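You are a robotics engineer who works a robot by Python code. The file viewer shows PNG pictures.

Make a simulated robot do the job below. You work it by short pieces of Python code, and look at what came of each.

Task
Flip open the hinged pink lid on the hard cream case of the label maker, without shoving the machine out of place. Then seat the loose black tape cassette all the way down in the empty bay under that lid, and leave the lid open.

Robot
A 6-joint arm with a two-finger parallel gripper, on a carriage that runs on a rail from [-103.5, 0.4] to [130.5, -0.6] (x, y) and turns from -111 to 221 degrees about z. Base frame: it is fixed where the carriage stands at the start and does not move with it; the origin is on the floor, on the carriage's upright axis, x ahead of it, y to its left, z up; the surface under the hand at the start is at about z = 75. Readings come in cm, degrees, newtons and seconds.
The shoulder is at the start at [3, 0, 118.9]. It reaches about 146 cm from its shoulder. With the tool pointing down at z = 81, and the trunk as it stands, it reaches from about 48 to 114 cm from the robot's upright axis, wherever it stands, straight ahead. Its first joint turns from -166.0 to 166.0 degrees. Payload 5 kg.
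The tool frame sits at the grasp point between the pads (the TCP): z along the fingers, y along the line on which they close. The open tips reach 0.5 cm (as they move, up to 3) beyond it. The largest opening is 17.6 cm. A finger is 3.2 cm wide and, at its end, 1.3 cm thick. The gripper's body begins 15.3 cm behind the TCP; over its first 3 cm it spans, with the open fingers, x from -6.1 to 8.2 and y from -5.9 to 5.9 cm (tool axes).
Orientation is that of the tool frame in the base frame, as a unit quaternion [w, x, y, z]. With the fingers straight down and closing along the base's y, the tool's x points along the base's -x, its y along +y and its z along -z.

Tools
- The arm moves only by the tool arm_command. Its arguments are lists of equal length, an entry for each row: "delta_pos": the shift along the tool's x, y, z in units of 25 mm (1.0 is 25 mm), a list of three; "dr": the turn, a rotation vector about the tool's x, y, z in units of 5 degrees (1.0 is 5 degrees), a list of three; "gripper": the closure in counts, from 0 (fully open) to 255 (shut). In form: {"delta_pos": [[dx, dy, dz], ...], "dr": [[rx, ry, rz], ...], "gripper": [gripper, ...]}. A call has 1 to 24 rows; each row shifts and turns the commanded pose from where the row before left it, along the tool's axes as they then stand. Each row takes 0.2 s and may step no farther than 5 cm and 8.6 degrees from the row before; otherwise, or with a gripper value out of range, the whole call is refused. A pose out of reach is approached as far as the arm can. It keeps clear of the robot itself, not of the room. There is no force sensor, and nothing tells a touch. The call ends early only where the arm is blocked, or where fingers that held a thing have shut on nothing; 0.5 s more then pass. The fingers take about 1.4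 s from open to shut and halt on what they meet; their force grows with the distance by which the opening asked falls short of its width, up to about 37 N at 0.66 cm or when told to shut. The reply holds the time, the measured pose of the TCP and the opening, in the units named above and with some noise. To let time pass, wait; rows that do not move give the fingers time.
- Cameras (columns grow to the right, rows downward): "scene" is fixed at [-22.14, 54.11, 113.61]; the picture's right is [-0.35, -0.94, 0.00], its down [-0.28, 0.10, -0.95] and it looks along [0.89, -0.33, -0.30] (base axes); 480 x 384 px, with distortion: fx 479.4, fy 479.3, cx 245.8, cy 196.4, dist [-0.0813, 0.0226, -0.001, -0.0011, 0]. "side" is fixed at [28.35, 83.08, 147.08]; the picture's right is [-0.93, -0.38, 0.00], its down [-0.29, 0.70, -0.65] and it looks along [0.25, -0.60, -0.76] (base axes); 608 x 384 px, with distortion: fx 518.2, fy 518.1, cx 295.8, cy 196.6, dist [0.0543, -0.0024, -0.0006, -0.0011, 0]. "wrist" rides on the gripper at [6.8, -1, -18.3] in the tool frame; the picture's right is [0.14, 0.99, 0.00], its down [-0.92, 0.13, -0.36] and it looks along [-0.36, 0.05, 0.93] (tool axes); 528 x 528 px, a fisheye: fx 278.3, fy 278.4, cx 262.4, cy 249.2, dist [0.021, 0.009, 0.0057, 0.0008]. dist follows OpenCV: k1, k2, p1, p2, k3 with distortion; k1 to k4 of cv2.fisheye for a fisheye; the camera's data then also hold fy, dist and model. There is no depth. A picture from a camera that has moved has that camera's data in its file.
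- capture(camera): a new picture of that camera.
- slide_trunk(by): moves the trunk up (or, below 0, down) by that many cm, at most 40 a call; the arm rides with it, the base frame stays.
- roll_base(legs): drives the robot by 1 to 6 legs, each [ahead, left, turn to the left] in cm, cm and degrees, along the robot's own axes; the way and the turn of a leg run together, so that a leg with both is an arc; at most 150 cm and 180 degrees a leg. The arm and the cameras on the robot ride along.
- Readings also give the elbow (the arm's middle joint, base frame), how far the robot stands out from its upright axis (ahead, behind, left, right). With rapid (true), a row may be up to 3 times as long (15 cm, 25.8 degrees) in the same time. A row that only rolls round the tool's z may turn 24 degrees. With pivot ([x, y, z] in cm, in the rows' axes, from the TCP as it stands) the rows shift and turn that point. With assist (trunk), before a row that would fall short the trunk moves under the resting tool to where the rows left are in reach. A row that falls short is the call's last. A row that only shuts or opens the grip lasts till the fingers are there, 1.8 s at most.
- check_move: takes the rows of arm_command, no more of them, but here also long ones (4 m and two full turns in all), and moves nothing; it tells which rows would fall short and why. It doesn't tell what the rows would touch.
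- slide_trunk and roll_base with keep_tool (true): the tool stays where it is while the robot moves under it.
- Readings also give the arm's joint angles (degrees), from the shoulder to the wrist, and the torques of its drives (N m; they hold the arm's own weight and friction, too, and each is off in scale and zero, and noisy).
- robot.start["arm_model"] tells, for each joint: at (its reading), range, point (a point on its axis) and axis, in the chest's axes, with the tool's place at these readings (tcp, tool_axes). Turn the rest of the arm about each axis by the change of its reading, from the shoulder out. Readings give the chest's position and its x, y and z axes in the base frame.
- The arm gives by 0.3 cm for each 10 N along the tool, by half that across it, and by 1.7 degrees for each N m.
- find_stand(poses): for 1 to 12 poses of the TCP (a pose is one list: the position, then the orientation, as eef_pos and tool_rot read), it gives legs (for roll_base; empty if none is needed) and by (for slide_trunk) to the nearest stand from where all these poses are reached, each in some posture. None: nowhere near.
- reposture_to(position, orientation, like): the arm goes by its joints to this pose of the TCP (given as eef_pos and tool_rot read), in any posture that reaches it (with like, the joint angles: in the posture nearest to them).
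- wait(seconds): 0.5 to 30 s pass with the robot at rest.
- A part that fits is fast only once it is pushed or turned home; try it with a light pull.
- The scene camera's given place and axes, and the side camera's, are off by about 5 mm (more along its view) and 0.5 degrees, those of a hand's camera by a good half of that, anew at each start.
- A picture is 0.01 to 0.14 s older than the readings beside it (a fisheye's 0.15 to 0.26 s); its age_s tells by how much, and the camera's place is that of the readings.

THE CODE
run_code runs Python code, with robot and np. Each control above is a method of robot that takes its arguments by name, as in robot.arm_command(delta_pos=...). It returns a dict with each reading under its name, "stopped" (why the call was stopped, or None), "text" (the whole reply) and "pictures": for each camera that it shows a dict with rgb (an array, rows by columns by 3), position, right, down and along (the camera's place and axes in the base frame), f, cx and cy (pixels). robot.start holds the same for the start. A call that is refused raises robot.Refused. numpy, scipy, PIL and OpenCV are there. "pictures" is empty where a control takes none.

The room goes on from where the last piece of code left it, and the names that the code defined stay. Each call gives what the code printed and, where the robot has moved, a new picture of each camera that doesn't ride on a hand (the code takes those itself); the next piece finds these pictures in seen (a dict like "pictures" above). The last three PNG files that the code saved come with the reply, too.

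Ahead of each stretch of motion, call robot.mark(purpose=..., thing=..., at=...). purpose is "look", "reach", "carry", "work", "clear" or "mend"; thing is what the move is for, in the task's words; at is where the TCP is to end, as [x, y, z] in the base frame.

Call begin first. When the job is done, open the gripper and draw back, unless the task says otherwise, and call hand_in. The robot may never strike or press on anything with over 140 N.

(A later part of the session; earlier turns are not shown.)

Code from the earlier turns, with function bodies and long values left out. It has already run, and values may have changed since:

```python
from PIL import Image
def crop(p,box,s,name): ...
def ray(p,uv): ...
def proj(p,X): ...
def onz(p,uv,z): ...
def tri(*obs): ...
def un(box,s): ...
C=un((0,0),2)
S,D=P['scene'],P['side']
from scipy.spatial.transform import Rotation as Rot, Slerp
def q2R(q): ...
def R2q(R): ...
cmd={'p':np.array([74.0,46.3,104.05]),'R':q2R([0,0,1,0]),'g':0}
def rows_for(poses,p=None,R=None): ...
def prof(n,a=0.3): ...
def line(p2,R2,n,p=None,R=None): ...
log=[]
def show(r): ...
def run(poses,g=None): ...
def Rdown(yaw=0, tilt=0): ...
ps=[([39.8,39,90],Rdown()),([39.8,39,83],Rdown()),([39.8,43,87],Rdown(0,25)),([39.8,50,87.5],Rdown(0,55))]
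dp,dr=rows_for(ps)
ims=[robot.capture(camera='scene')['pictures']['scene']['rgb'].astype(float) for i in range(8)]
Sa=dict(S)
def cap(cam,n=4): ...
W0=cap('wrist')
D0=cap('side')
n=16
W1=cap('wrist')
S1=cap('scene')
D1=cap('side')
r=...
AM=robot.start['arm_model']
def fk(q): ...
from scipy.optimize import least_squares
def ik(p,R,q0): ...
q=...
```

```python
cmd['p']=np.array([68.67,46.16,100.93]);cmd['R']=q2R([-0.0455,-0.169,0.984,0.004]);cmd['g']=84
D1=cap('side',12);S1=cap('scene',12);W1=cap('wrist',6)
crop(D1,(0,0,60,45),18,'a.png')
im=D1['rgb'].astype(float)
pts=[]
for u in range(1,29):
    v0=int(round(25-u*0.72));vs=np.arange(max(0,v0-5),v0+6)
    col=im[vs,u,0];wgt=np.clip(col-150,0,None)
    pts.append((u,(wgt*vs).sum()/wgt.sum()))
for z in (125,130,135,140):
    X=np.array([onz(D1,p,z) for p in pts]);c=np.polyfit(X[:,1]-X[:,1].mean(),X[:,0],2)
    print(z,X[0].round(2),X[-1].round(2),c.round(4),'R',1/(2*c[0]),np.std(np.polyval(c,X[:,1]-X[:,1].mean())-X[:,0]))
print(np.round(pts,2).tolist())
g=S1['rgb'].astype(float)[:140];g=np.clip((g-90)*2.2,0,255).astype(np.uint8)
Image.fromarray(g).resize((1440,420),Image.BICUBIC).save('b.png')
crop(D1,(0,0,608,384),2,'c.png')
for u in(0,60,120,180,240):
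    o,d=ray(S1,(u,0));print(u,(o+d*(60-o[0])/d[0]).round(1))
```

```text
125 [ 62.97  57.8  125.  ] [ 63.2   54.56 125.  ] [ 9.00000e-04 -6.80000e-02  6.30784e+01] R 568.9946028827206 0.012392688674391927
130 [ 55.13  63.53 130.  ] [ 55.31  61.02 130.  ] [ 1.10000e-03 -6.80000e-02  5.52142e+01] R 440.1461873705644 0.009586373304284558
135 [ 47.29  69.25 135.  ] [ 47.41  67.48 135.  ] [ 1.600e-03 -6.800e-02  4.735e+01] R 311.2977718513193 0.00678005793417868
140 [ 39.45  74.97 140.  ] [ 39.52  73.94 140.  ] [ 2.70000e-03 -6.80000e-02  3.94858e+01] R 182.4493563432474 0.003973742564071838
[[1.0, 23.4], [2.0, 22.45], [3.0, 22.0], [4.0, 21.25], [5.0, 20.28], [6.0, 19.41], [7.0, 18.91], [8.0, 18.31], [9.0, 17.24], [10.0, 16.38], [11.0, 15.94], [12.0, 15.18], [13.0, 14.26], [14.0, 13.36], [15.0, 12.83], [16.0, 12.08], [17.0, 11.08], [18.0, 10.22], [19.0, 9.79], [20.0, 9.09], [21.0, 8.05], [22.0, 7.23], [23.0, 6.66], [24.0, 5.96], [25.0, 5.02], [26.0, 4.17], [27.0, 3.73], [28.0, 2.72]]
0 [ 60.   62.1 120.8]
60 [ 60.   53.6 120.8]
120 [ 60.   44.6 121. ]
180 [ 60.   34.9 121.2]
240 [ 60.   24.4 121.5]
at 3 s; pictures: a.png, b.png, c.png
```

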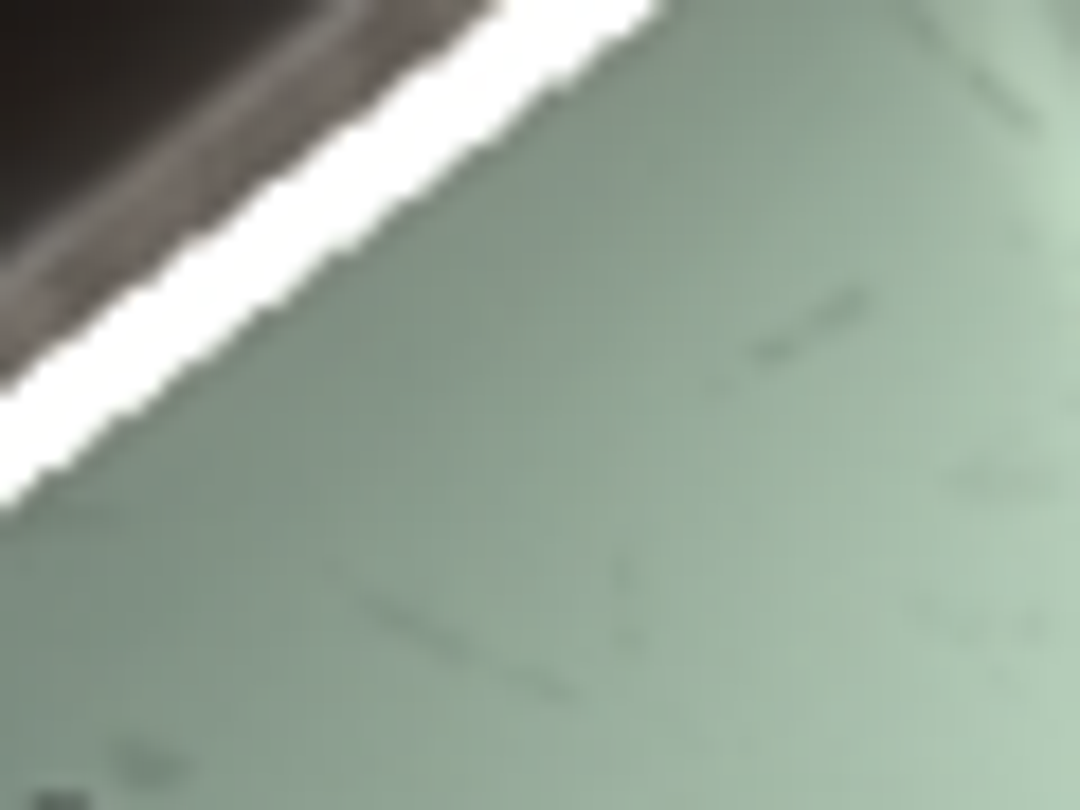

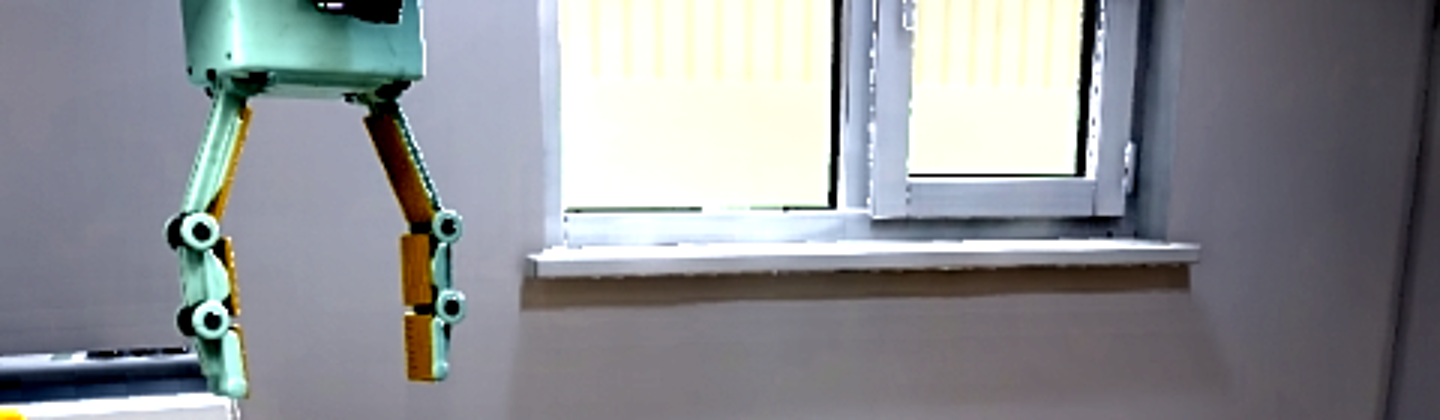

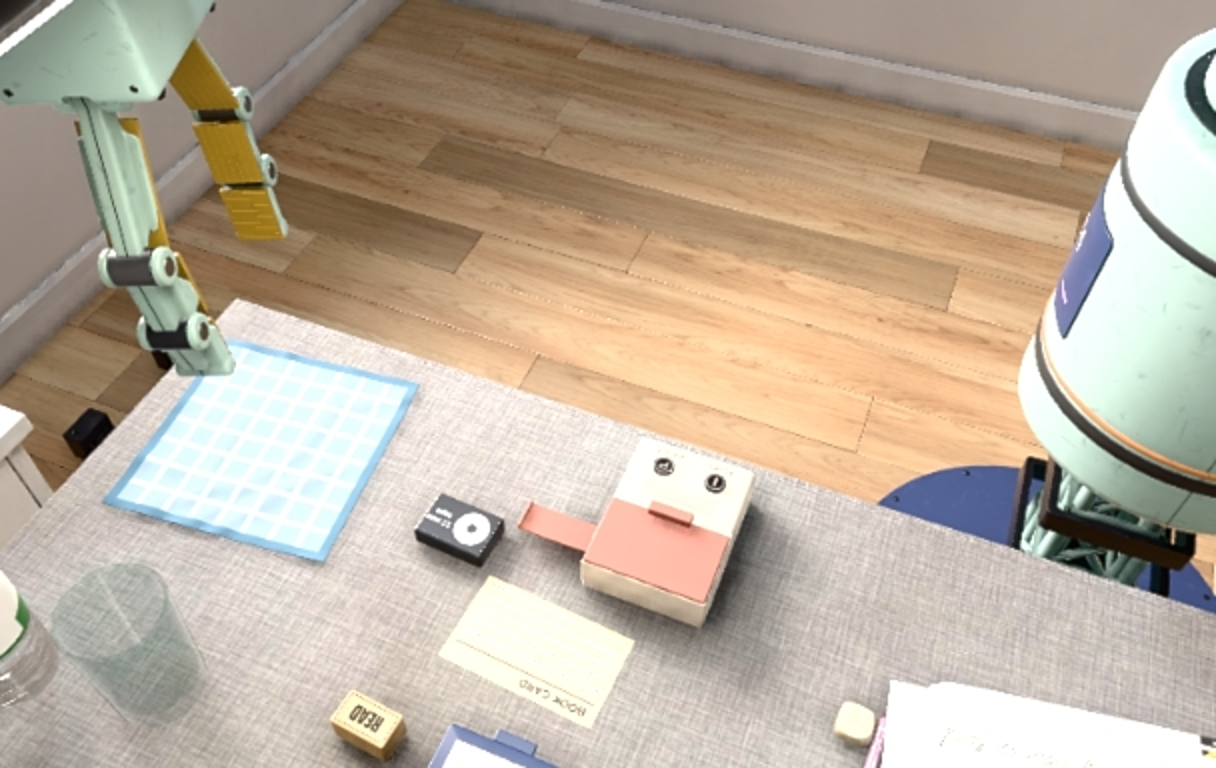

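```python
Rn=q2R([-0.0455,-0.169,0.984,0.004])
camT={k:Rn.inv().apply(W1[k]) for k in('right','down','along')};camT['position']=Rn.inv().apply(W1['position']-cmd['p'])
print(camT)
def wcam(p,R):
    c={k:W1[k] for k in('f','fy','cx','cy','dist','model')}
    for k in('right','down','along'): c[k]=R.apply(camT[k])
    c['position']=np.array(p)+R.apply(camT['position']);return c
cand=[(63,54,125),(63,40,125),(55,60,130),(55,45,130),(55,35,130),(47,60,135),(60,90,130),(40,45,125),(60,45,140)]
for p,az,tl in [([68,40,108],20,60),([68,38,108],25,65),([68,38,106],30,70),([70,38,112],35,50)]:
    R=Rot.from_euler('z',az,degrees=True)*Rot.from_euler('x',tl,degrees=True)*q2R([0,0,1,0])
    c=wcam(p,R);print(p,az,tl,'cam',c['position'].round(1),'wrist',(p+R.apply([0,0,-33.3])).round(1),'q',ik(np.array(p),R,np.array(r['joint angles'])).round(0))
    print(proj(c,cand).round(0).tolist())
```

```text
{'right': array([ 1.37781384e-01,  9.90493177e-01, -6.83053164e-04]), 'down': array([-0.9227388 ,  0.12813146, -0.36340304]), 'along': array([-0.3599192 ,  0.05073524,  0.93159544]), 'position': array([  6.89802655,  -0.9315621 , -18.29910167])}
[68, 40, 108] 20 60 cam [ 67.1  22.3 116.3] wrist [ 77.9  12.9 124.6] q [-10.  44.   0. 106.  66.  69. -58.]
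[[466.0, 260.0], [527.0, 250.0], [501.0, 215.0], [564.0, 180.0], [657.0, 125.0], [540.0, 171.0], [446.0, 261.0], [515.0, 32.0], [643.0, 273.0]]
[68, 38, 108] 25 65 cam [ 68.9  19.7 114.9] wrist [ 80.8  10.6 122.1] q [ -8.  47.  -0. 102.  63.  77. -60.]
[[445.0, 265.0], [500.0, 248.0], [473.0, 225.0], [528.0, 191.0], [598.0, 145.0], [507.0, 185.0], [421.0, 272.0], [486.0, 65.0], [598.0, 268.0]]
[68, 38, 106] 30 70 cam [ 70.8  19.4 111.4] wrist [ 83.6  10.9 117.4] q [ -8.  52.   0.  98.  61.  83. -62.]
[[442.0, 273.0], [506.0, 251.0], [464.0, 235.0], [520.0, 201.0], [587.0, 157.0], [493.0, 198.0], [407.0, 284.0], [478.0, 86.0], [583.0, 267.0]]
[70, 38, 112] 35 50 cam [ 72.7  22.1 123. ] wrist [ 84.6  17.1 133.4] q [-12.  43.  -0.  93.  47.  76. -48.]
[[446.0, 285.0], [476.0, 231.0], [490.0, 256.0], [531.0, 197.0], [580.0, 113.0], [532.0, 218.0], [445.0, 321.0], [495.0, 85.0], [622.0, 287.0]]
at 3 s; pictures: none, as the robot has not moved
```

```python
def bez(Ps,s):
    Ps=[np.array(p,float) for p in Ps]
    while len(Ps)>1: Ps=[a+(b-a)*s for a,b in zip(Ps[:-1],Ps[1:])]
    return Ps[0]
R2=Rot.from_euler('z',30,degrees=True)*Rot.from_euler('x',55,degrees=True)*q2R([0,0,1,0])
w0=cmd['p']+cmd['R'].apply([0,0,-33.3]);w2=np.array([67,34,114.])+R2.apply([0,0,-33.3])
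rv=(cmd['R'].inv()*R2).as_rotvec();poses=[]
body=np.array([[x,y,z] for x in(-6.1,9) for y in(-6,6) for z in(-15.3,-26)])
for s in prof(14):
    R=cmd['R']*Rot.from_rotvec(rv*s**1.3);w=bez([w0,[80,43,133.5],w2],s);p=w+R.apply([0,0,33.3]);poses.append((p,R))
    b=p+R.apply(body);print(p.round(1),w.round(1),b[b[:,0].argmin()].round(1))
b=cmd['p']+cmd['R'].apply(body);x0=b[:,0].min();print(x0)
dp,dr=rows_for(poses);gs=np.minimum(175,84+np.arange(1,15)*10)
ck=robot.check_move(delta_pos=dp,dr=dr,gripper=gs.tolist())['text'];print(ck)
def run(poses,g=None):
    dp,dr=rows_for(poses)
    if g is None: g=cmd['g']
    gs=[int(g)]*len(dp) if np.isscalar(g) else [int(round(x)) for x in g]
    r=robot.arm_command(delta_pos=dp,dr=dr,gripper=gs)
    cmd['p'],cmd['R']=np.array(poses[-1][0],float),poses[-1][1];cmd['g']=gs[-1]
    show(r);print('cmd',cmd['p'].round(2),'err',(np.array(r['eef_pos'])-cmd['p']).round(2),'rot err',np.degrees((q2R(r['tool_rot'])*cmd['R'].inv()).as_rotvec()).round(2))
    if r['stopped']: cmd['p']=np.array(r['eef_pos']);cmd['R']=q2R(r['tool_rot'])
    log.append(r);return r
if 'every row is in reach' in ck and min((p+R.apply(body))[:,0].min() for p,R in poses)>x0:
    robot.mark(purpose='mend',thing='overhead obstacle on the way to the lid',at=[67,34,114])
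    r=run(poses,gs)
    W2=cap('wrist');crop(W2,(0,0,528,528),2,'a.png')
```

```text
[ 68.8  46.2 100.9] [ 71.9  46.3 134.1] [ 59.8  48.9 117.1]
[ 69.3  46.3 100.9] [ 72.5  46.  134. ] [ 60.3  48.8 117.2]
[ 69.8  46.7 100.9] [ 73.4  45.3 134. ] [ 61.   48.6 117.3]
[ 70.3  47.2 101. ] [ 74.6  44.  133.9] [ 61.9  48.1 117.7]
[ 70.7  47.4 101.4] [ 75.9  41.8 133.8] [ 62.7  47.  118.3]
[ 70.8  47.3 102. ] [ 77.1  39.1 133.7] [ 63.3  45.3 119.1]
[ 70.6  46.8 103. ] [ 78.1  35.7 133.5] [ 63.8  43.1 120.1]
[ 70.2  45.6 104.4] [ 78.9  31.7 133.4] [ 64.   40.1 121.3]
[ 69.6  43.7 106.3] [ 79.6  27.1 133.4] [ 64.1  36.5 122.7]
[ 68.8  41.2 108.5] [ 80.1  22.  133.3] [ 64.1  32.1 124.2]
[ 68.1  38.4 110.7] [ 80.4  17.2 133.2] [ 64.   27.9 125.7]
[ 67.5  36.1 112.5] [ 80.6  13.5 133.1] [ 63.9  24.5 126.8]
[ 67.1  34.5 113.6] [ 80.6  11.2 133.1] [ 63.8  22.4 127.5]
[ 67.  34. 114.] [ 80.6  10.4 133.1] [ 63.8  21.6 127.7]
59.61864697857375
every row is in reach
{'stopped': None, 'clock': 6.0, 'eef_pos': [66.79, 33.79, 114.01], 'tool_rot': [-0.115, -0.232, 0.856, 0.447], 'gripper_width': 5.64, 'joint angles': [-7.5, 39.1, 0.0, 101.1, 51.4, 75.8, -53.0], 'joint torques': [-2.08, -66.83, -0.69, -17.3, 1.89, 2.54, -0.74]}
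cmd [ 67.  34. 114.] err [-0.21 -0.21  0.01] rot err [ 0.29 -0.53  0.01]
at 6 s; pictures: scene, side, a.png
```

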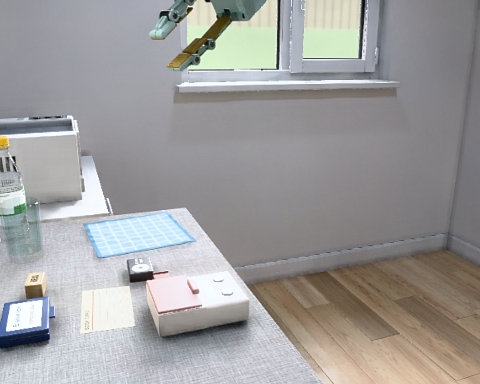

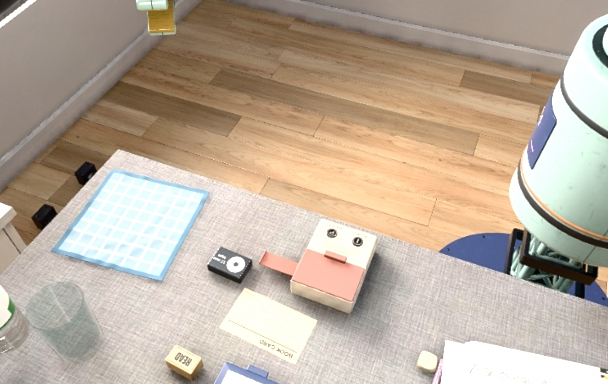

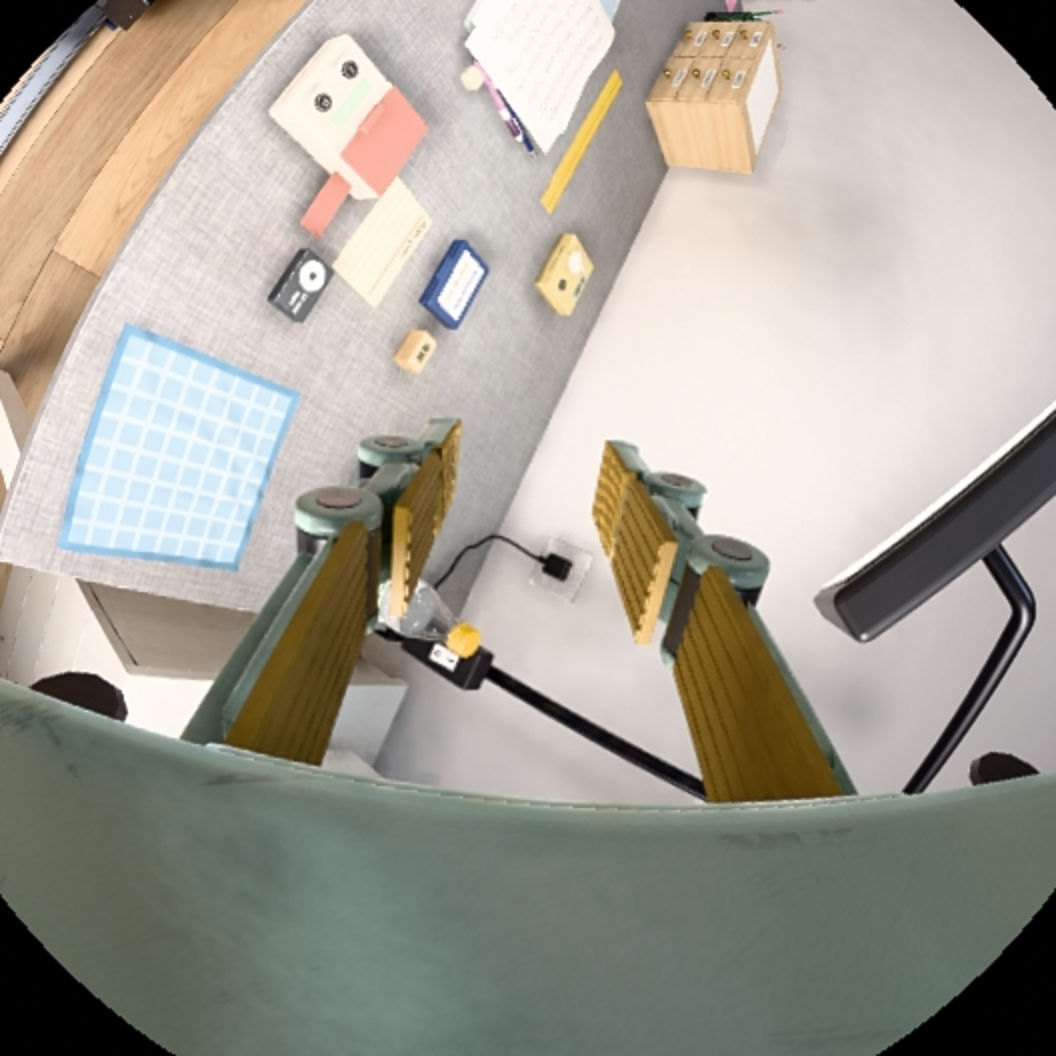

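```python
crop(W2,(388,190,528,400),5,'a.png')
o1,d1=ray(D1,pts[0]);o2,d2=ray(D1,pts[-1]);nrm=np.cross(d1,d2);nrm/=np.linalg.norm(nrm)
def onplane(p,uv,p0,n):
    o,d=ray(p,uv);return o+d*((np.array(p0)-o)@n)/(d@n)
for uv in [(826,587),(880,545),(940,500),(1000,452),(1052,408)]: print(uv,onplane(W2,C(*uv),o1,nrm).round(1))
D2=cap('side',8)
print(np.abs(D2['rgb'][:14,:14].astype(int)-D0['rgb'][:14,:14]).mean(),np.abs(D2['rgb'][:14,:14].astype(int)-D['rgb'][:14,:14]).mean())
for uv in [(992,552),(1027,608),(912,790),(865,640),(815,600),(835,603),(1055,495),(1055,425)]:
    o,d=ray(W2,C(*uv));print(uv,[(o+d*(z-o[2])/d[2]).round(1).tolist() for z in(128,130,132,134,136)])
```

```text
(826, 587) [ 52.  133.3 128.8]
(880, 545) [ 47.6 102.9 133.2]
(940, 500) [ -5.6 223.3 163.4]
(1000, 452) [ 232.4 -318.4   28.7]
(1052, 408) [124.1 -73.3  90. ]
0.6156462585034014 0.8112244897959183
(992, 552) [[64.6, 30.6, 128.0], [62.7, 37.0, 130.0], [60.7, 43.5, 132.0], [58.8, 49.9, 134.0], [56.8, 56.3, 136.0]]
(1027, 608) [[66.3, 27.5, 128.0], [65.1, 32.4, 130.0], [64.0, 37.4, 132.0], [62.8, 42.3, 134.0], [61.6, 47.3, 136.0]]
(912, 790) [[70.3, 30.0, 128.0], [71.0, 36.2, 130.0], [71.7, 42.3, 132.0], [72.4, 48.5, 134.0], [73.1, 54.6, 136.0]]
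(865, 640) [[66.2, 46.9, 128.0], [65.0, 61.0, 130.0], [63.9, 75.2, 132.0], [62.7, 89.3, 134.0], [61.5, 103.5, 136.0]]
(815, 600) [[54.1, 143.0, 128.0], [47.2, 203.0, 130.0], [40.2, 263.0, 132.0], [33.2, 322.9, 134.0], [26.3, 382.9, 136.0]]
(835, 603) [[61.1, 78.6, 128.0], [57.5, 107.9, 130.0], [53.9, 137.2, 132.0], [50.2, 166.5, 134.0], [46.6, 195.8, 136.0]]
(1055, 495) [[64.1, 27.4, 128.0], [61.9, 32.3, 130.0], [59.8, 37.3, 132.0], [57.6, 42.2, 134.0], [55.4, 47.1, 136.0]]
(1055, 425) [[62.4, 28.0, 128.0], [59.4, 33.2, 130.0], [56.4, 38.4, 132.0], [53.4, 43.7, 134.0], [50.3, 48.9, 136.0]]
at 6 s; pictures: a.png
```

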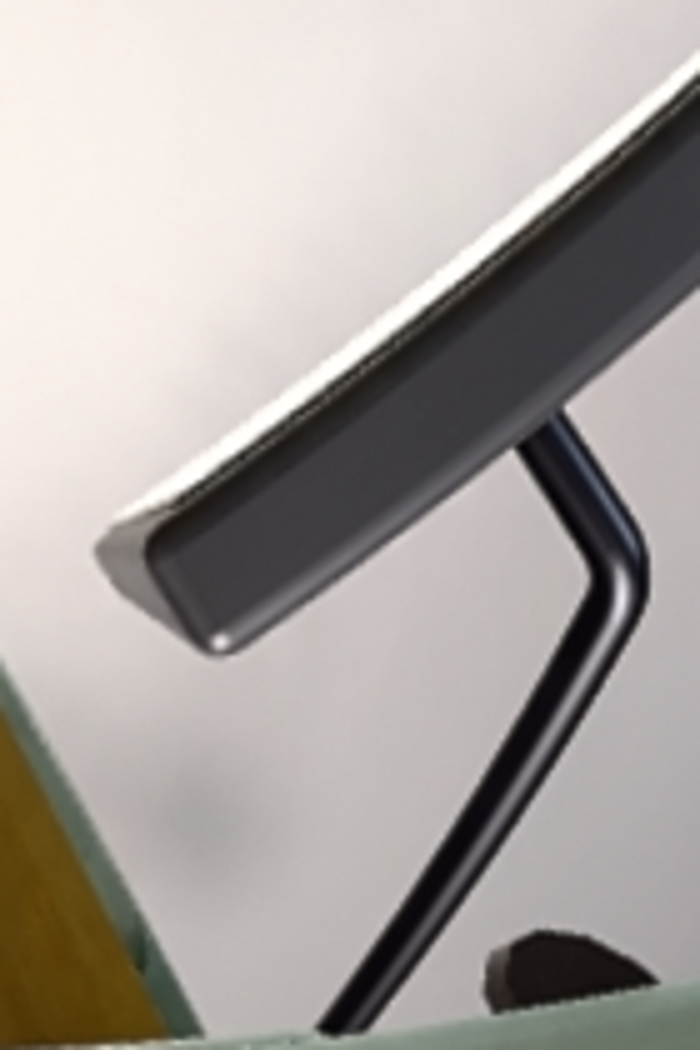

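```python
E=un((388,190),5)
print(W2['position'])
for y0 in(42,45,48):
    print(y0,[onplane(W2,E(*uv),[65,y0,0],np.array([-.068,1,0])).round(1).tolist() for uv in[(145,545),(215,655),(699,85),(699,290)]])
print('clamp',onz(W2,C(385,635),75.5))
for yc in(55,60,65):
    a=onplane(W2,E(540,430),[55,yc,0],np.array([-.068,1,0]));b=onplane(W2,E(622,565),[55,yc,0],np.array([-.068,1,0]));print(yc,a.round(1),b.round(1))
pan=np.array([[65.3-t*.82+k*.57,43-0.056*t+y,125.5+t*.57+k*.82] for t in np.arange(0,32.1,1) for y in np.arange(0,36,2) for k in(0,2.6)])
def segd(a,b,X):
    t=np.clip((X-a)@(b-a)/((b-a)@(b-a)),0,1);return np.linalg.norm(X-a-t[:,None]*(b-a),axis=1).min()
def clear(p,R,off,q0=np.array([-40,40,0,110,0,30,-45.])):
    off=np.array(off,float);q=ik(np.array(p)-off,R,q0);t,_,J=fk(q);J=J+off
    return min(segd(J[3],J[4],pan),segd(J[4],J[5],pan),segd(J[5],t+off,pan)),q
keys=[([39.8,39,88],Rdown()),([39.8,43,87],Rdown(0,25)),([39.8,50,87.5],Rdown(0,55)),([39.8,48,93],Rdown(0,20)),([55.6,44.6,86],Rdown()),([55.6,44.6,79],Rdown()),([48,43,90],Rdown())]
for off in[(0,0,0),(0,0,-15),(-25,0,0),(-32,0,0),(-25,0,-15)]:
    print(off,[round(clear(p,R,off)[0],1) for p,R in keys])
print([clear(p,R,(-32,0,0))[1].round(0).tolist() for p,R in keys])
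```

```text
[ 68.75  17.12 123.8 ]
42 [[65.5, 42.0, 125.4], [66.8, 42.1, 127.2], [54.2, 41.3, 133.0], [57.9, 41.5, 133.8]]
45 [[65.1, 45.0, 125.6], [66.5, 45.1, 127.6], [52.4, 44.1, 134.1], [56.6, 44.4, 134.9]]
48 [[64.7, 48.0, 125.7], [66.3, 48.1, 128.0], [50.7, 47.0, 135.2], [55.3, 47.3, 136.1]]
clamp [88.81897368 81.25326499 75.5       ]
55 [ 57.1  55.1 135.6] [ 59.7  55.3 139. ]
60 [ 55.6  60.  137.1] [ 58.5  60.2 141. ]
65 [ 54.1  64.9 138.7] [ 57.3  65.2 143. ]
(0, 0, 0) [np.float64(4.3), np.float64(3.7), np.float64(8.9), np.float64(4.0), np.float64(1.1), np.float64(1.2), np.float64(2.1)]
(0, 0, -15) [np.float64(10.7), np.float64(7.4), np.float64(12.6), np.float64(7.0), np.float64(4.6), np.float64(5.4), np.float64(6.2)]
(-25, 0, 0) [np.float64(10.3), np.float64(10.8), np.float64(19.7), np.float64(9.3), np.float64(5.6), np.float64(7.5), np.float64(5.8)]
(-32, 0, 0) [np.float64(12.1), np.float64(13.2), np.float64(23.6), np.float64(11.1), np.float64(7.8), np.float64(10.7), np.float64(7.5)]
(-25, 0, -15) [np.float64(14.6), np.float64(14.8), np.float64(23.2), np.float64(12.5), np.float64(9.2), np.float64(12.3), np.float64(9.8)]
[[-30.0, 48.0, 0.0, 101.0, 0.0, 31.0, -60.0], [-40.0, 56.0, 0.0, 85.0, -23.0, 57.0, -35.0], [-48.0, 74.0, 0.0, 54.0, -33.0, 97.0, -32.0], [-41.0, 53.0, -0.0, 82.0, -18.0, 59.0, -38.0], [-28.0, 59.0, 0.0, 74.0, 0.0, 47.0, -62.0], [-28.0, 64.0, -0.0, 73.0, 0.0, 43.0, -62.0], [-29.0, 52.0, -0.0, 87.0, 0.0, 41.0, -61.0]]
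at 6 s; pictures: none, as the robot has not moved
```

```python
off=(-33,0,-15)
print([round(clear(p,R,off)[0],1) for p,R in keys]);print([clear(p,R,off)[1].round(0).tolist() for p,R in keys])
robot.mark(purpose='reach',thing='tab of the pink lid',at=[39.8,39.0,83.0])
r=robot.roll_base(legs=[[-33,0,0]]);print(r['text'])
if not r['stopped']:
    r=robot.slide_trunk(by=-15);print(r['text'])
cmd['p']=np.array(r['eef_pos']);cmd['R']=q2R(r['tool_rot'])
W3=cap('wrist');crop(W3,(0,0,528,528),2,'a.png')
```

```text
[np.float64(16.1), np.float64(17.4), np.float64(27.6), np.float64(14.4), np.float64(10.6), np.float64(15.4), np.float64(11.2)]
[[-29.0, 39.0, 0.0, 97.0, 0.0, 44.0, -61.0], [-39.0, 48.0, 0.0, 82.0, -21.0, 68.0, -40.0], [-48.0, 66.0, 0.0, 54.0, -34.0, 104.0, -37.0], [-40.0, 46.0, 0.0, 77.0, -16.0, 71.0, -43.0], [-28.0, 52.0, -0.0, 69.0, 0.0, 58.0, -62.0], [-28.0, 56.0, -0.0, 71.0, 0.0, 53.0, -62.0], [-29.0, 44.0, -0.0, 82.0, 0.0, 54.0, -61.0]]
clock: 8.3
eef_pos: [34.65, 33.82, 114.08]
tool_rot: [-0.116, -0.231, 0.857, 0.446]
gripper_width: 5.64
joint angles: [-7.5, 39.2, 0.0, 101.1, 51.4, 75.9, -52.9]
joint torques: [-0.97, -65.67, 1.58, -17.35, 1.78, 2.68, -0.88]
elbow: [14.78, 5.68, 166.45]
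trunk travel left (down, up): [-15.6, 19.4]
robot x, y, heading: [-32.6, -0.04, 0.0]
stands out: [185.8, 94.2, 40.0, 24.7]
chest position: [-32.27, 0.21, 118.92]
chest axes: [[1.0, -0.0022, -0.0001], [0.0022, 1.0, 0.0], [0.0001, 0.0, 1.0]]
clock: 10.7
eef_pos: [34.62, 33.84, 99.12]
tool_rot: [-0.116, -0.231, 0.857, 0.446]
gripper_width: 5.64
joint angles: [-7.5, 39.1, 0.0, 101.0, 51.3, 76.0, -52.8]
joint torques: [-1.97, -66.8, -0.58, -16.86, 2.0, 2.68, -0.9]
elbow: [14.65, 6.04, 151.25]
trunk travel left (down, up): [-0.6, 34.4]
robot x, y, heading: [-32.23, 0.2, -0.2]
stands out: [185.9, 94.2, 40.0, 24.7]
chest position: [-32.18, 0.14, 103.97]
chest axes: [[1.0, -0.0022, 0.0], [0.0022, 1.0, 0.0], [0.0, 0.0, 1.0]]
at 11 s; pictures: scene, side, a.png
```

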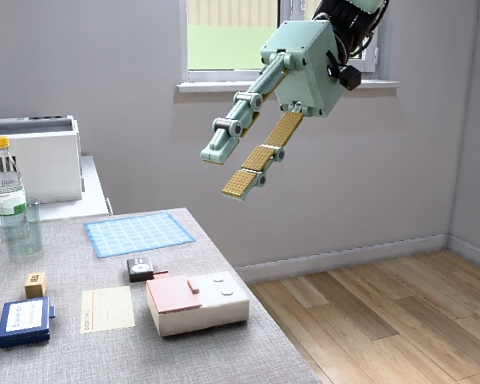

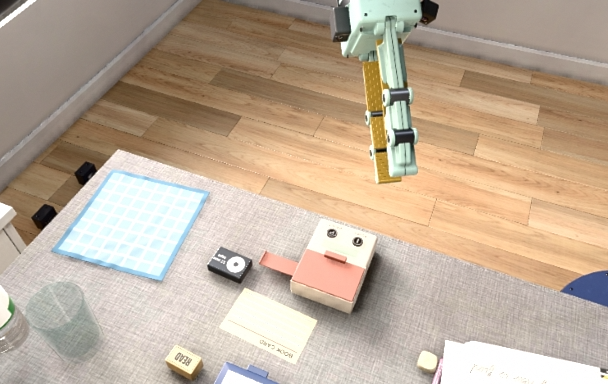

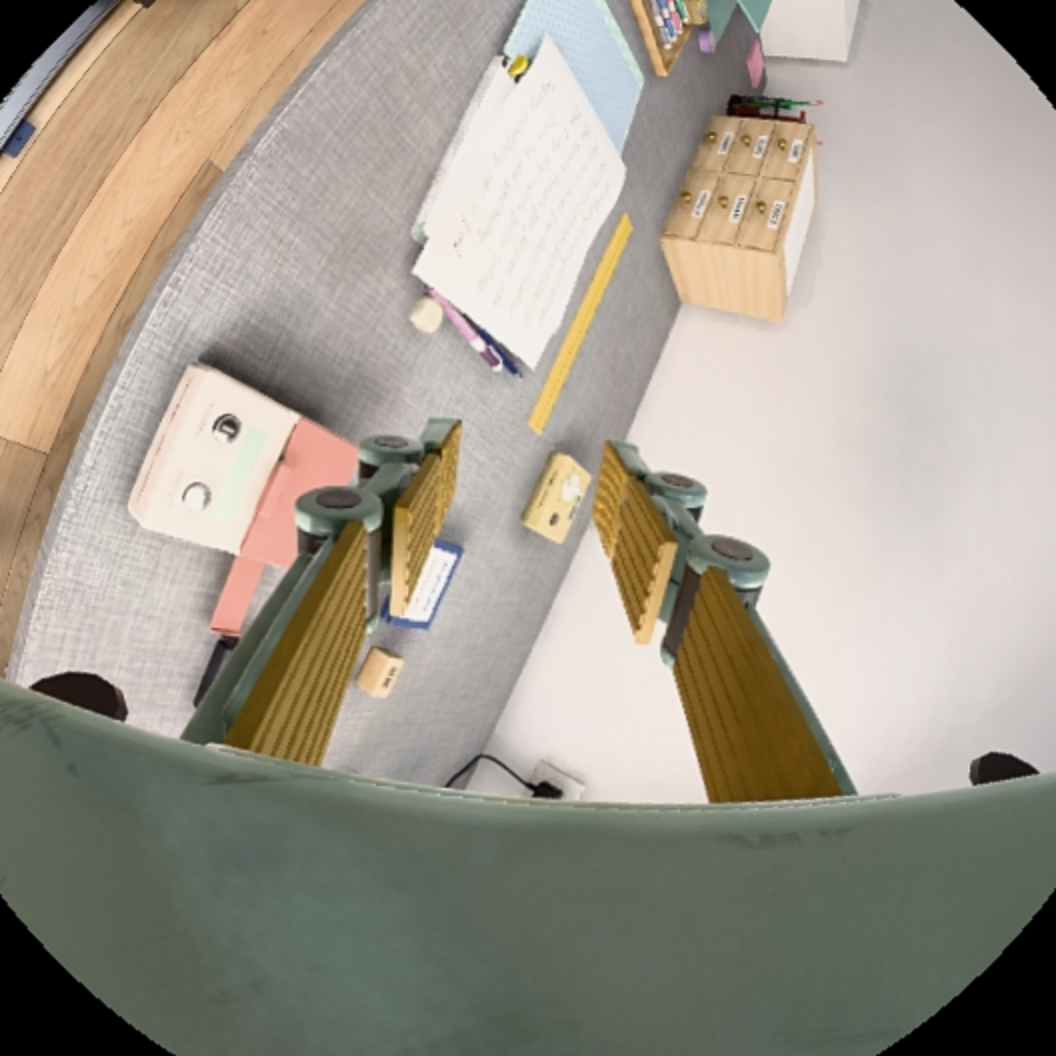

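```python
S3=cap('scene');D3=cap('side');pose3=(cmd['p'].copy(),cmd['R'])
off=(-32.2,0.15,-15)
poses=line([39.8,39.0,86.5],Rdown(),14)
print(min(clear(p,R,off,np.array(r['joint angles']))[0] for p,R in poses))
dp,dr=rows_for(poses);print(np.linalg.norm(dr,axis=1).max()*5)
ck=robot.check_move(delta_pos=dp,dr=dr,gripper=[175]*len(dp))['text'];print(ck)
if 'every row' in ck:
    r=run(poses)
    W4=cap('wrist');S4=cap('scene');D4=cap('side')
    crop(W4,(0,0,528,528),2,'a.png');crop(W4,(170,140,370,340),5.5,'b.png');crop(S4,(130,215,260,345),8,'c.png')
```

```text
16.325870439415993
8.104555252697022
every row is in reach
{'stopped': None, 'clock': 13.8, 'eef_pos': [39.75, 38.97, 86.45], 'tool_rot': [0.001, 0.708, -0.707, -0.002], 'gripper_width': 5.64, 'joint angles': [-29.5, 39.0, 0.0, 98.7, 0.3, 42.5, -61.0], 'joint torques': [0.09, -66.53, 1.53, -18.85, 0.47, 0.32, -0.74]}
cmd [39.8 39.  86.5] err [-0.05 -0.03 -0.05] rot err [0.08 0.24 0.08]
at 14 s; pictures: scene, side, a.png, b.png, c.png
```

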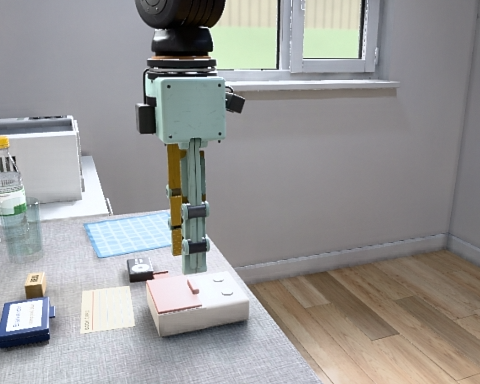

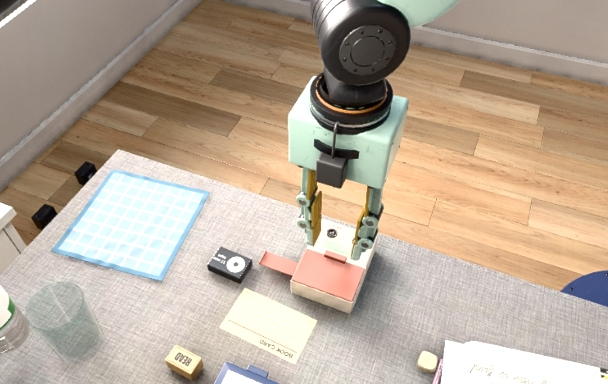

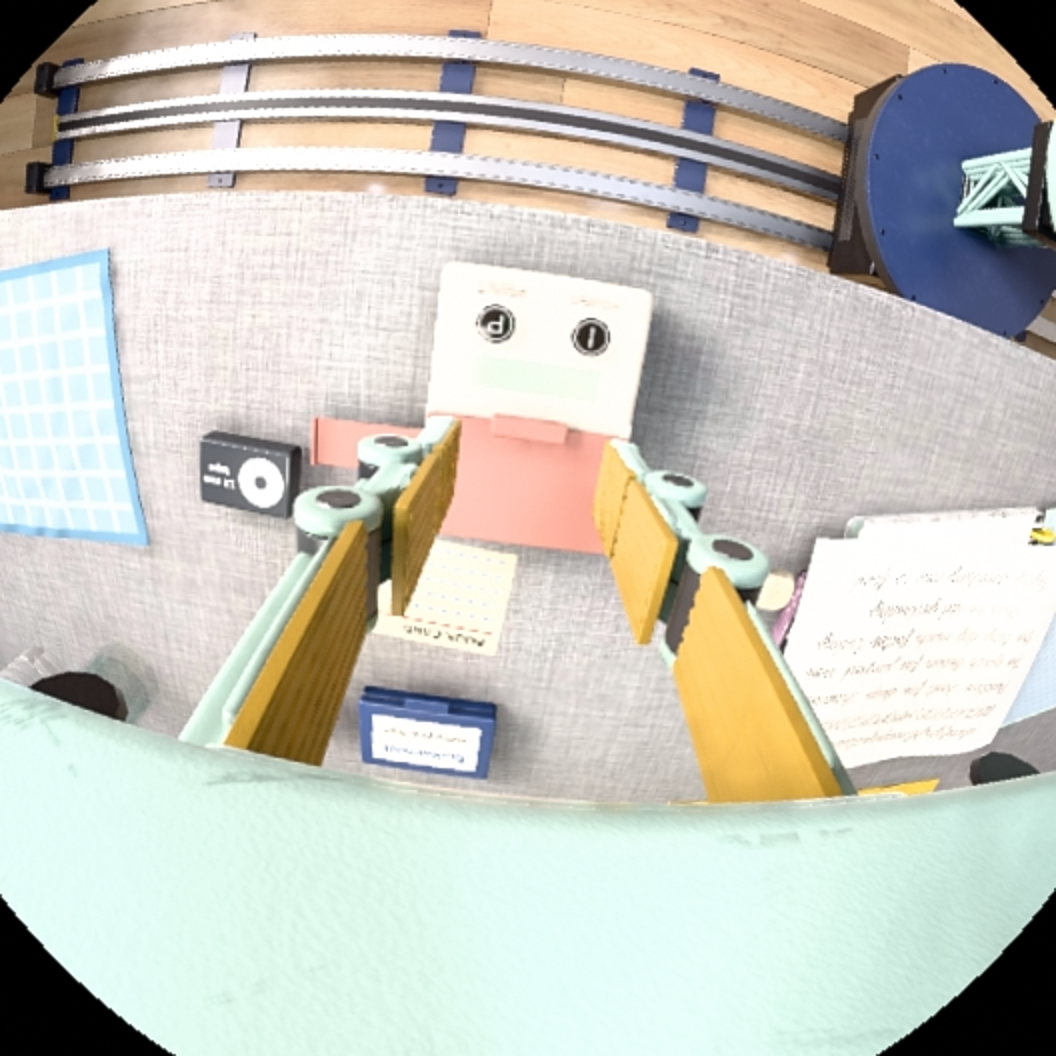

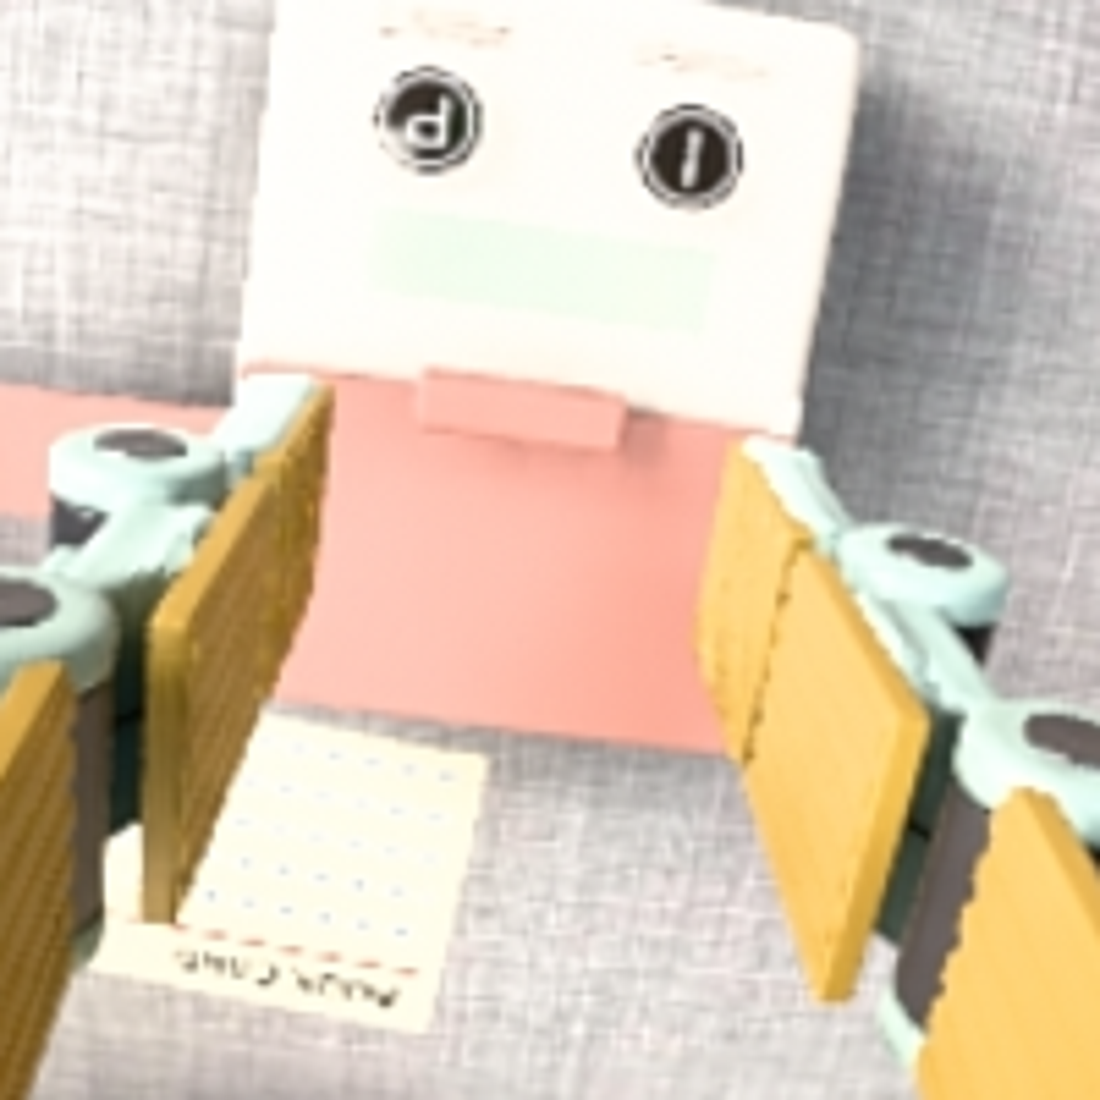

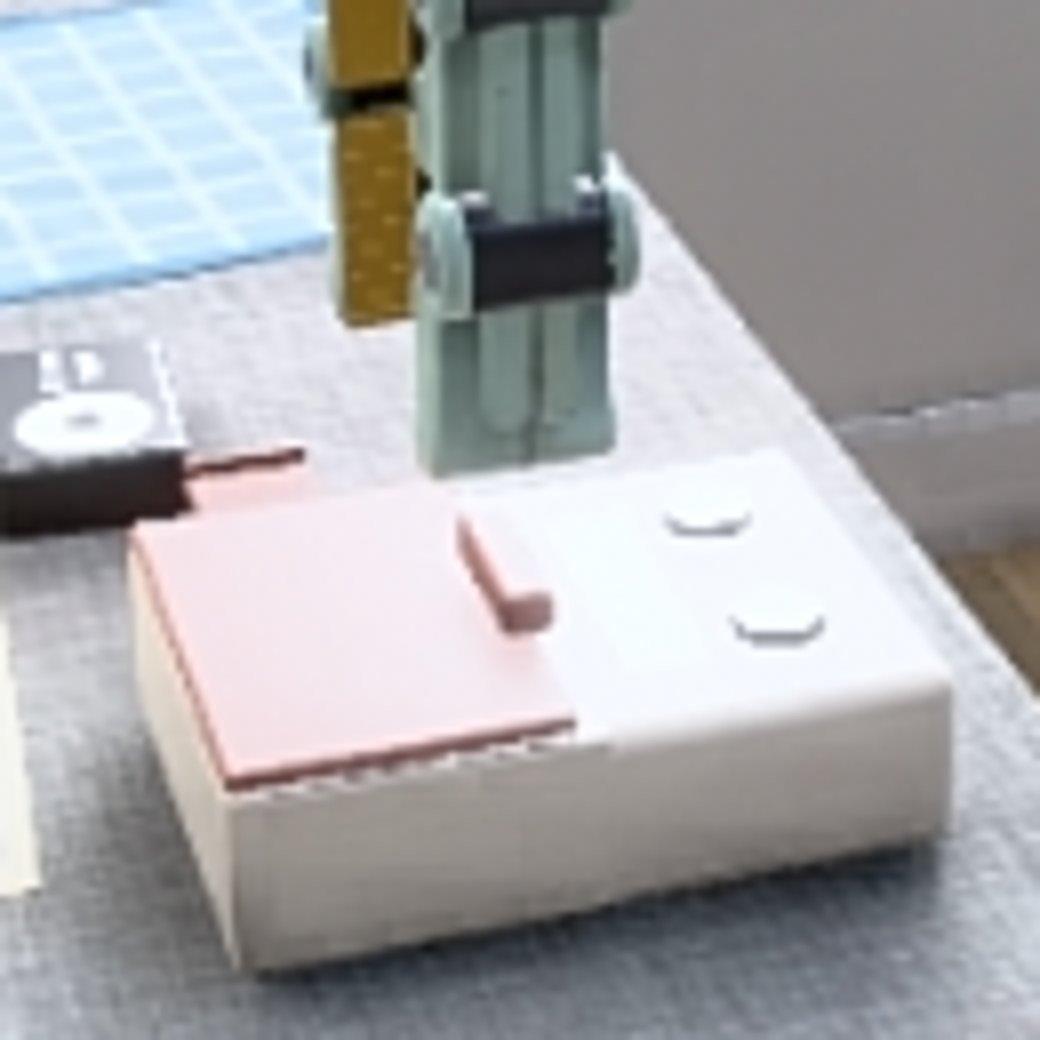

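```python
pose4=(np.array(r['eef_pos']),q2R(r['tool_rot']))
W4=cap('wrist',10);S4=cap('scene',10);D4=cap('side',10)
crop(D4,(280,205,390,320),9,'a.png');crop(W4,(205,195,325,285),10,'b.png');crop(W3,(55,170,205,330),7,'c.png')
```

```text
at 14 s; pictures: a.png, b.png, c.png
```

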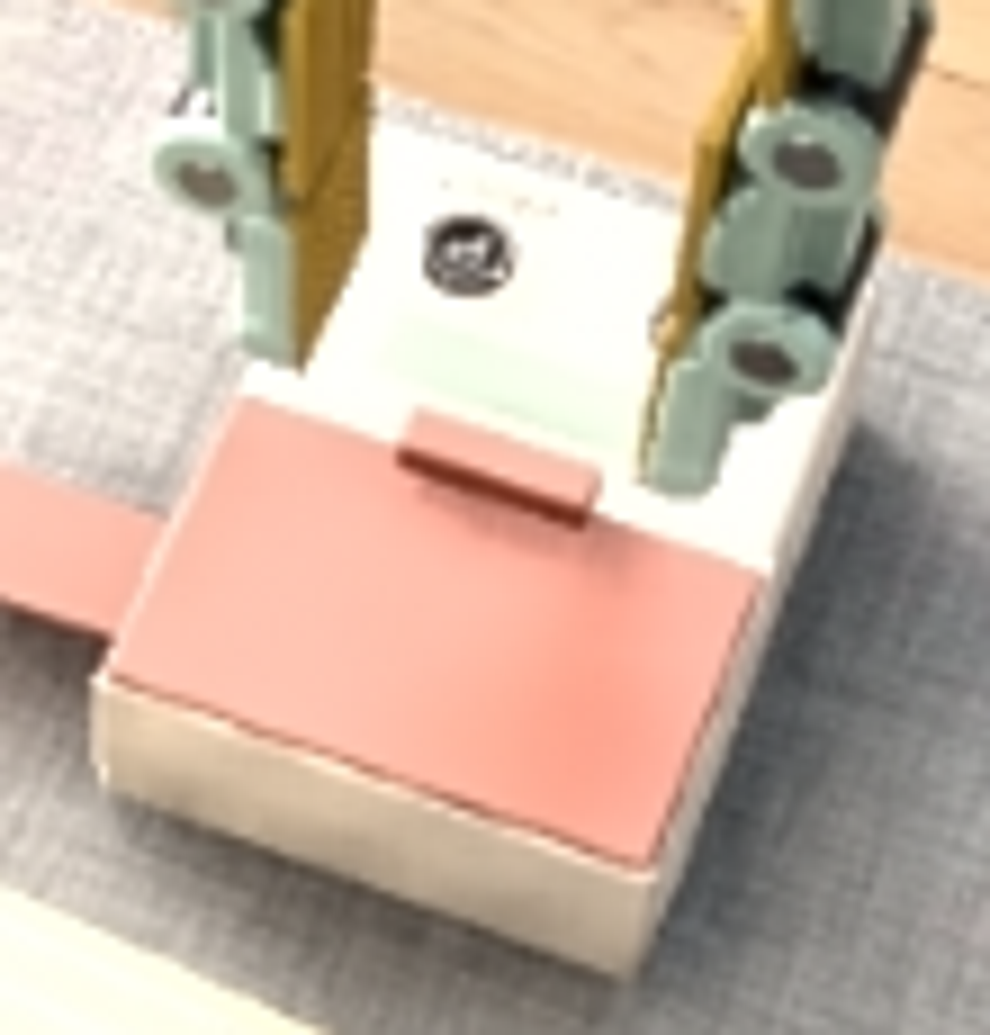

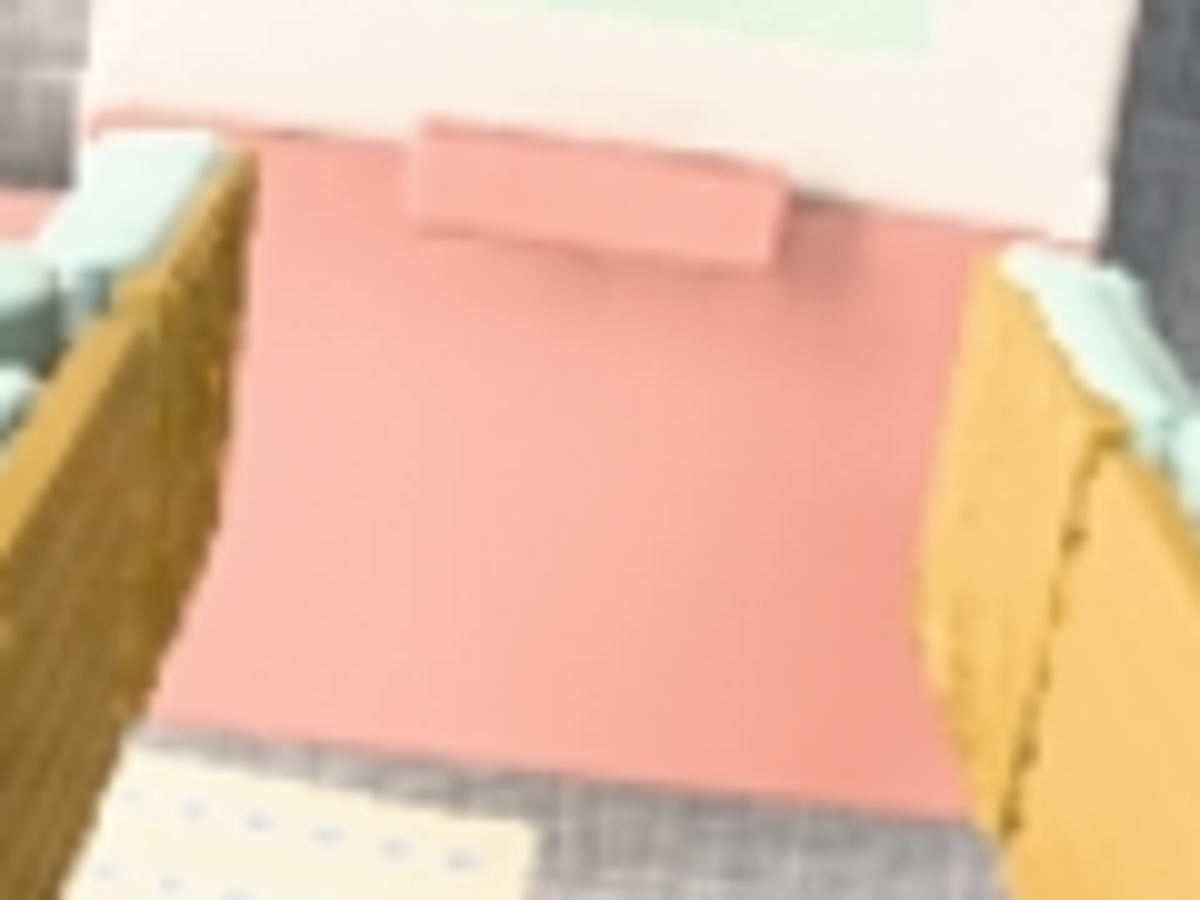

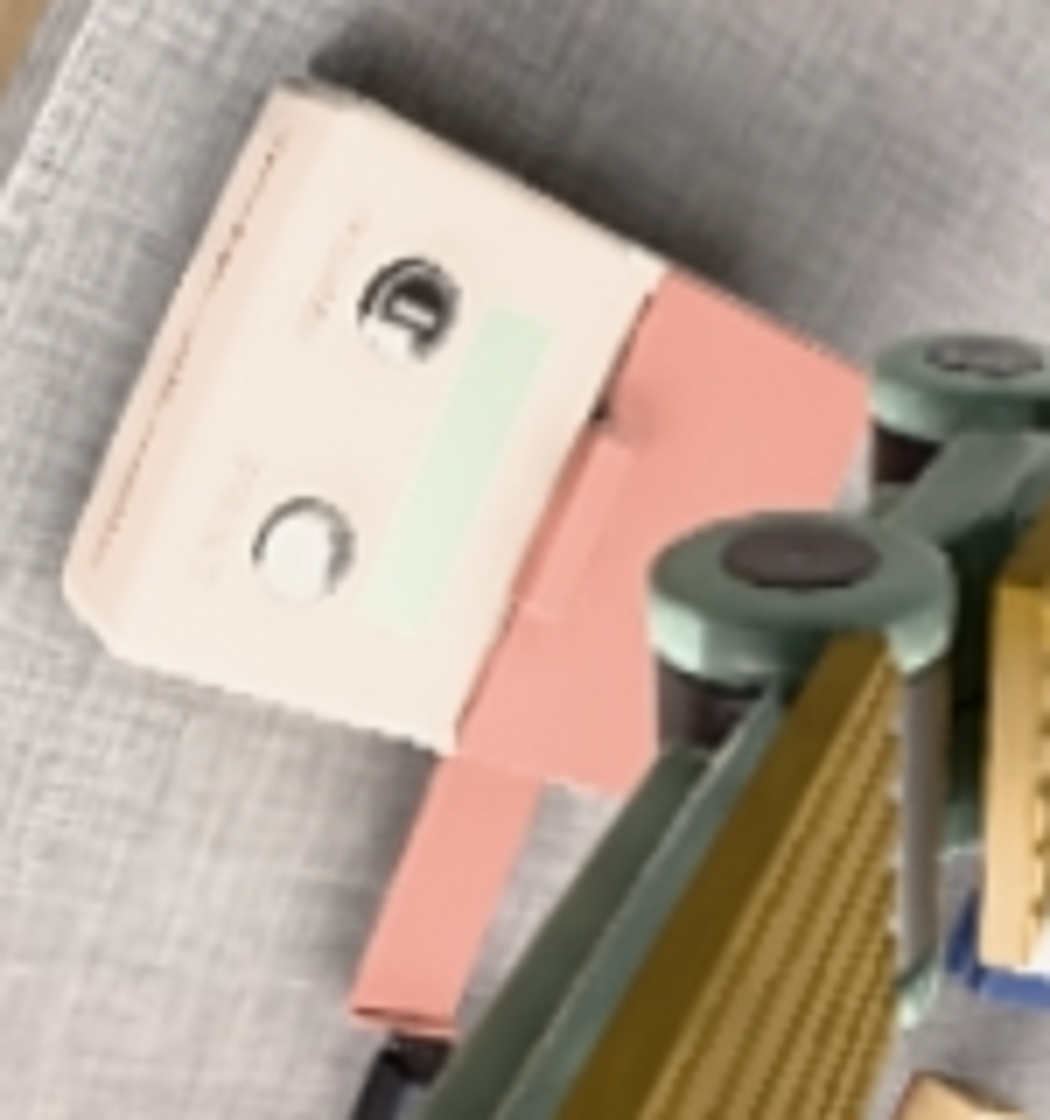

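```python
crop(W1,(235,0,395,180),6,'a.png');crop(W2,(120,10,260,170),7,'b.png')
a=Image.fromarray(S3['rgb']).crop((190,130,270,210)).resize((640,640),Image.BICUBIC);b=Image.fromarray(D3['rgb']).crop((355,115,435,195)).resize((640,640),Image.BICUBIC)
Image.fromarray(np.hstack([a,b])).save('c.png')
```

```text
at 14 s; pictures: a.png, b.png, c.png
```

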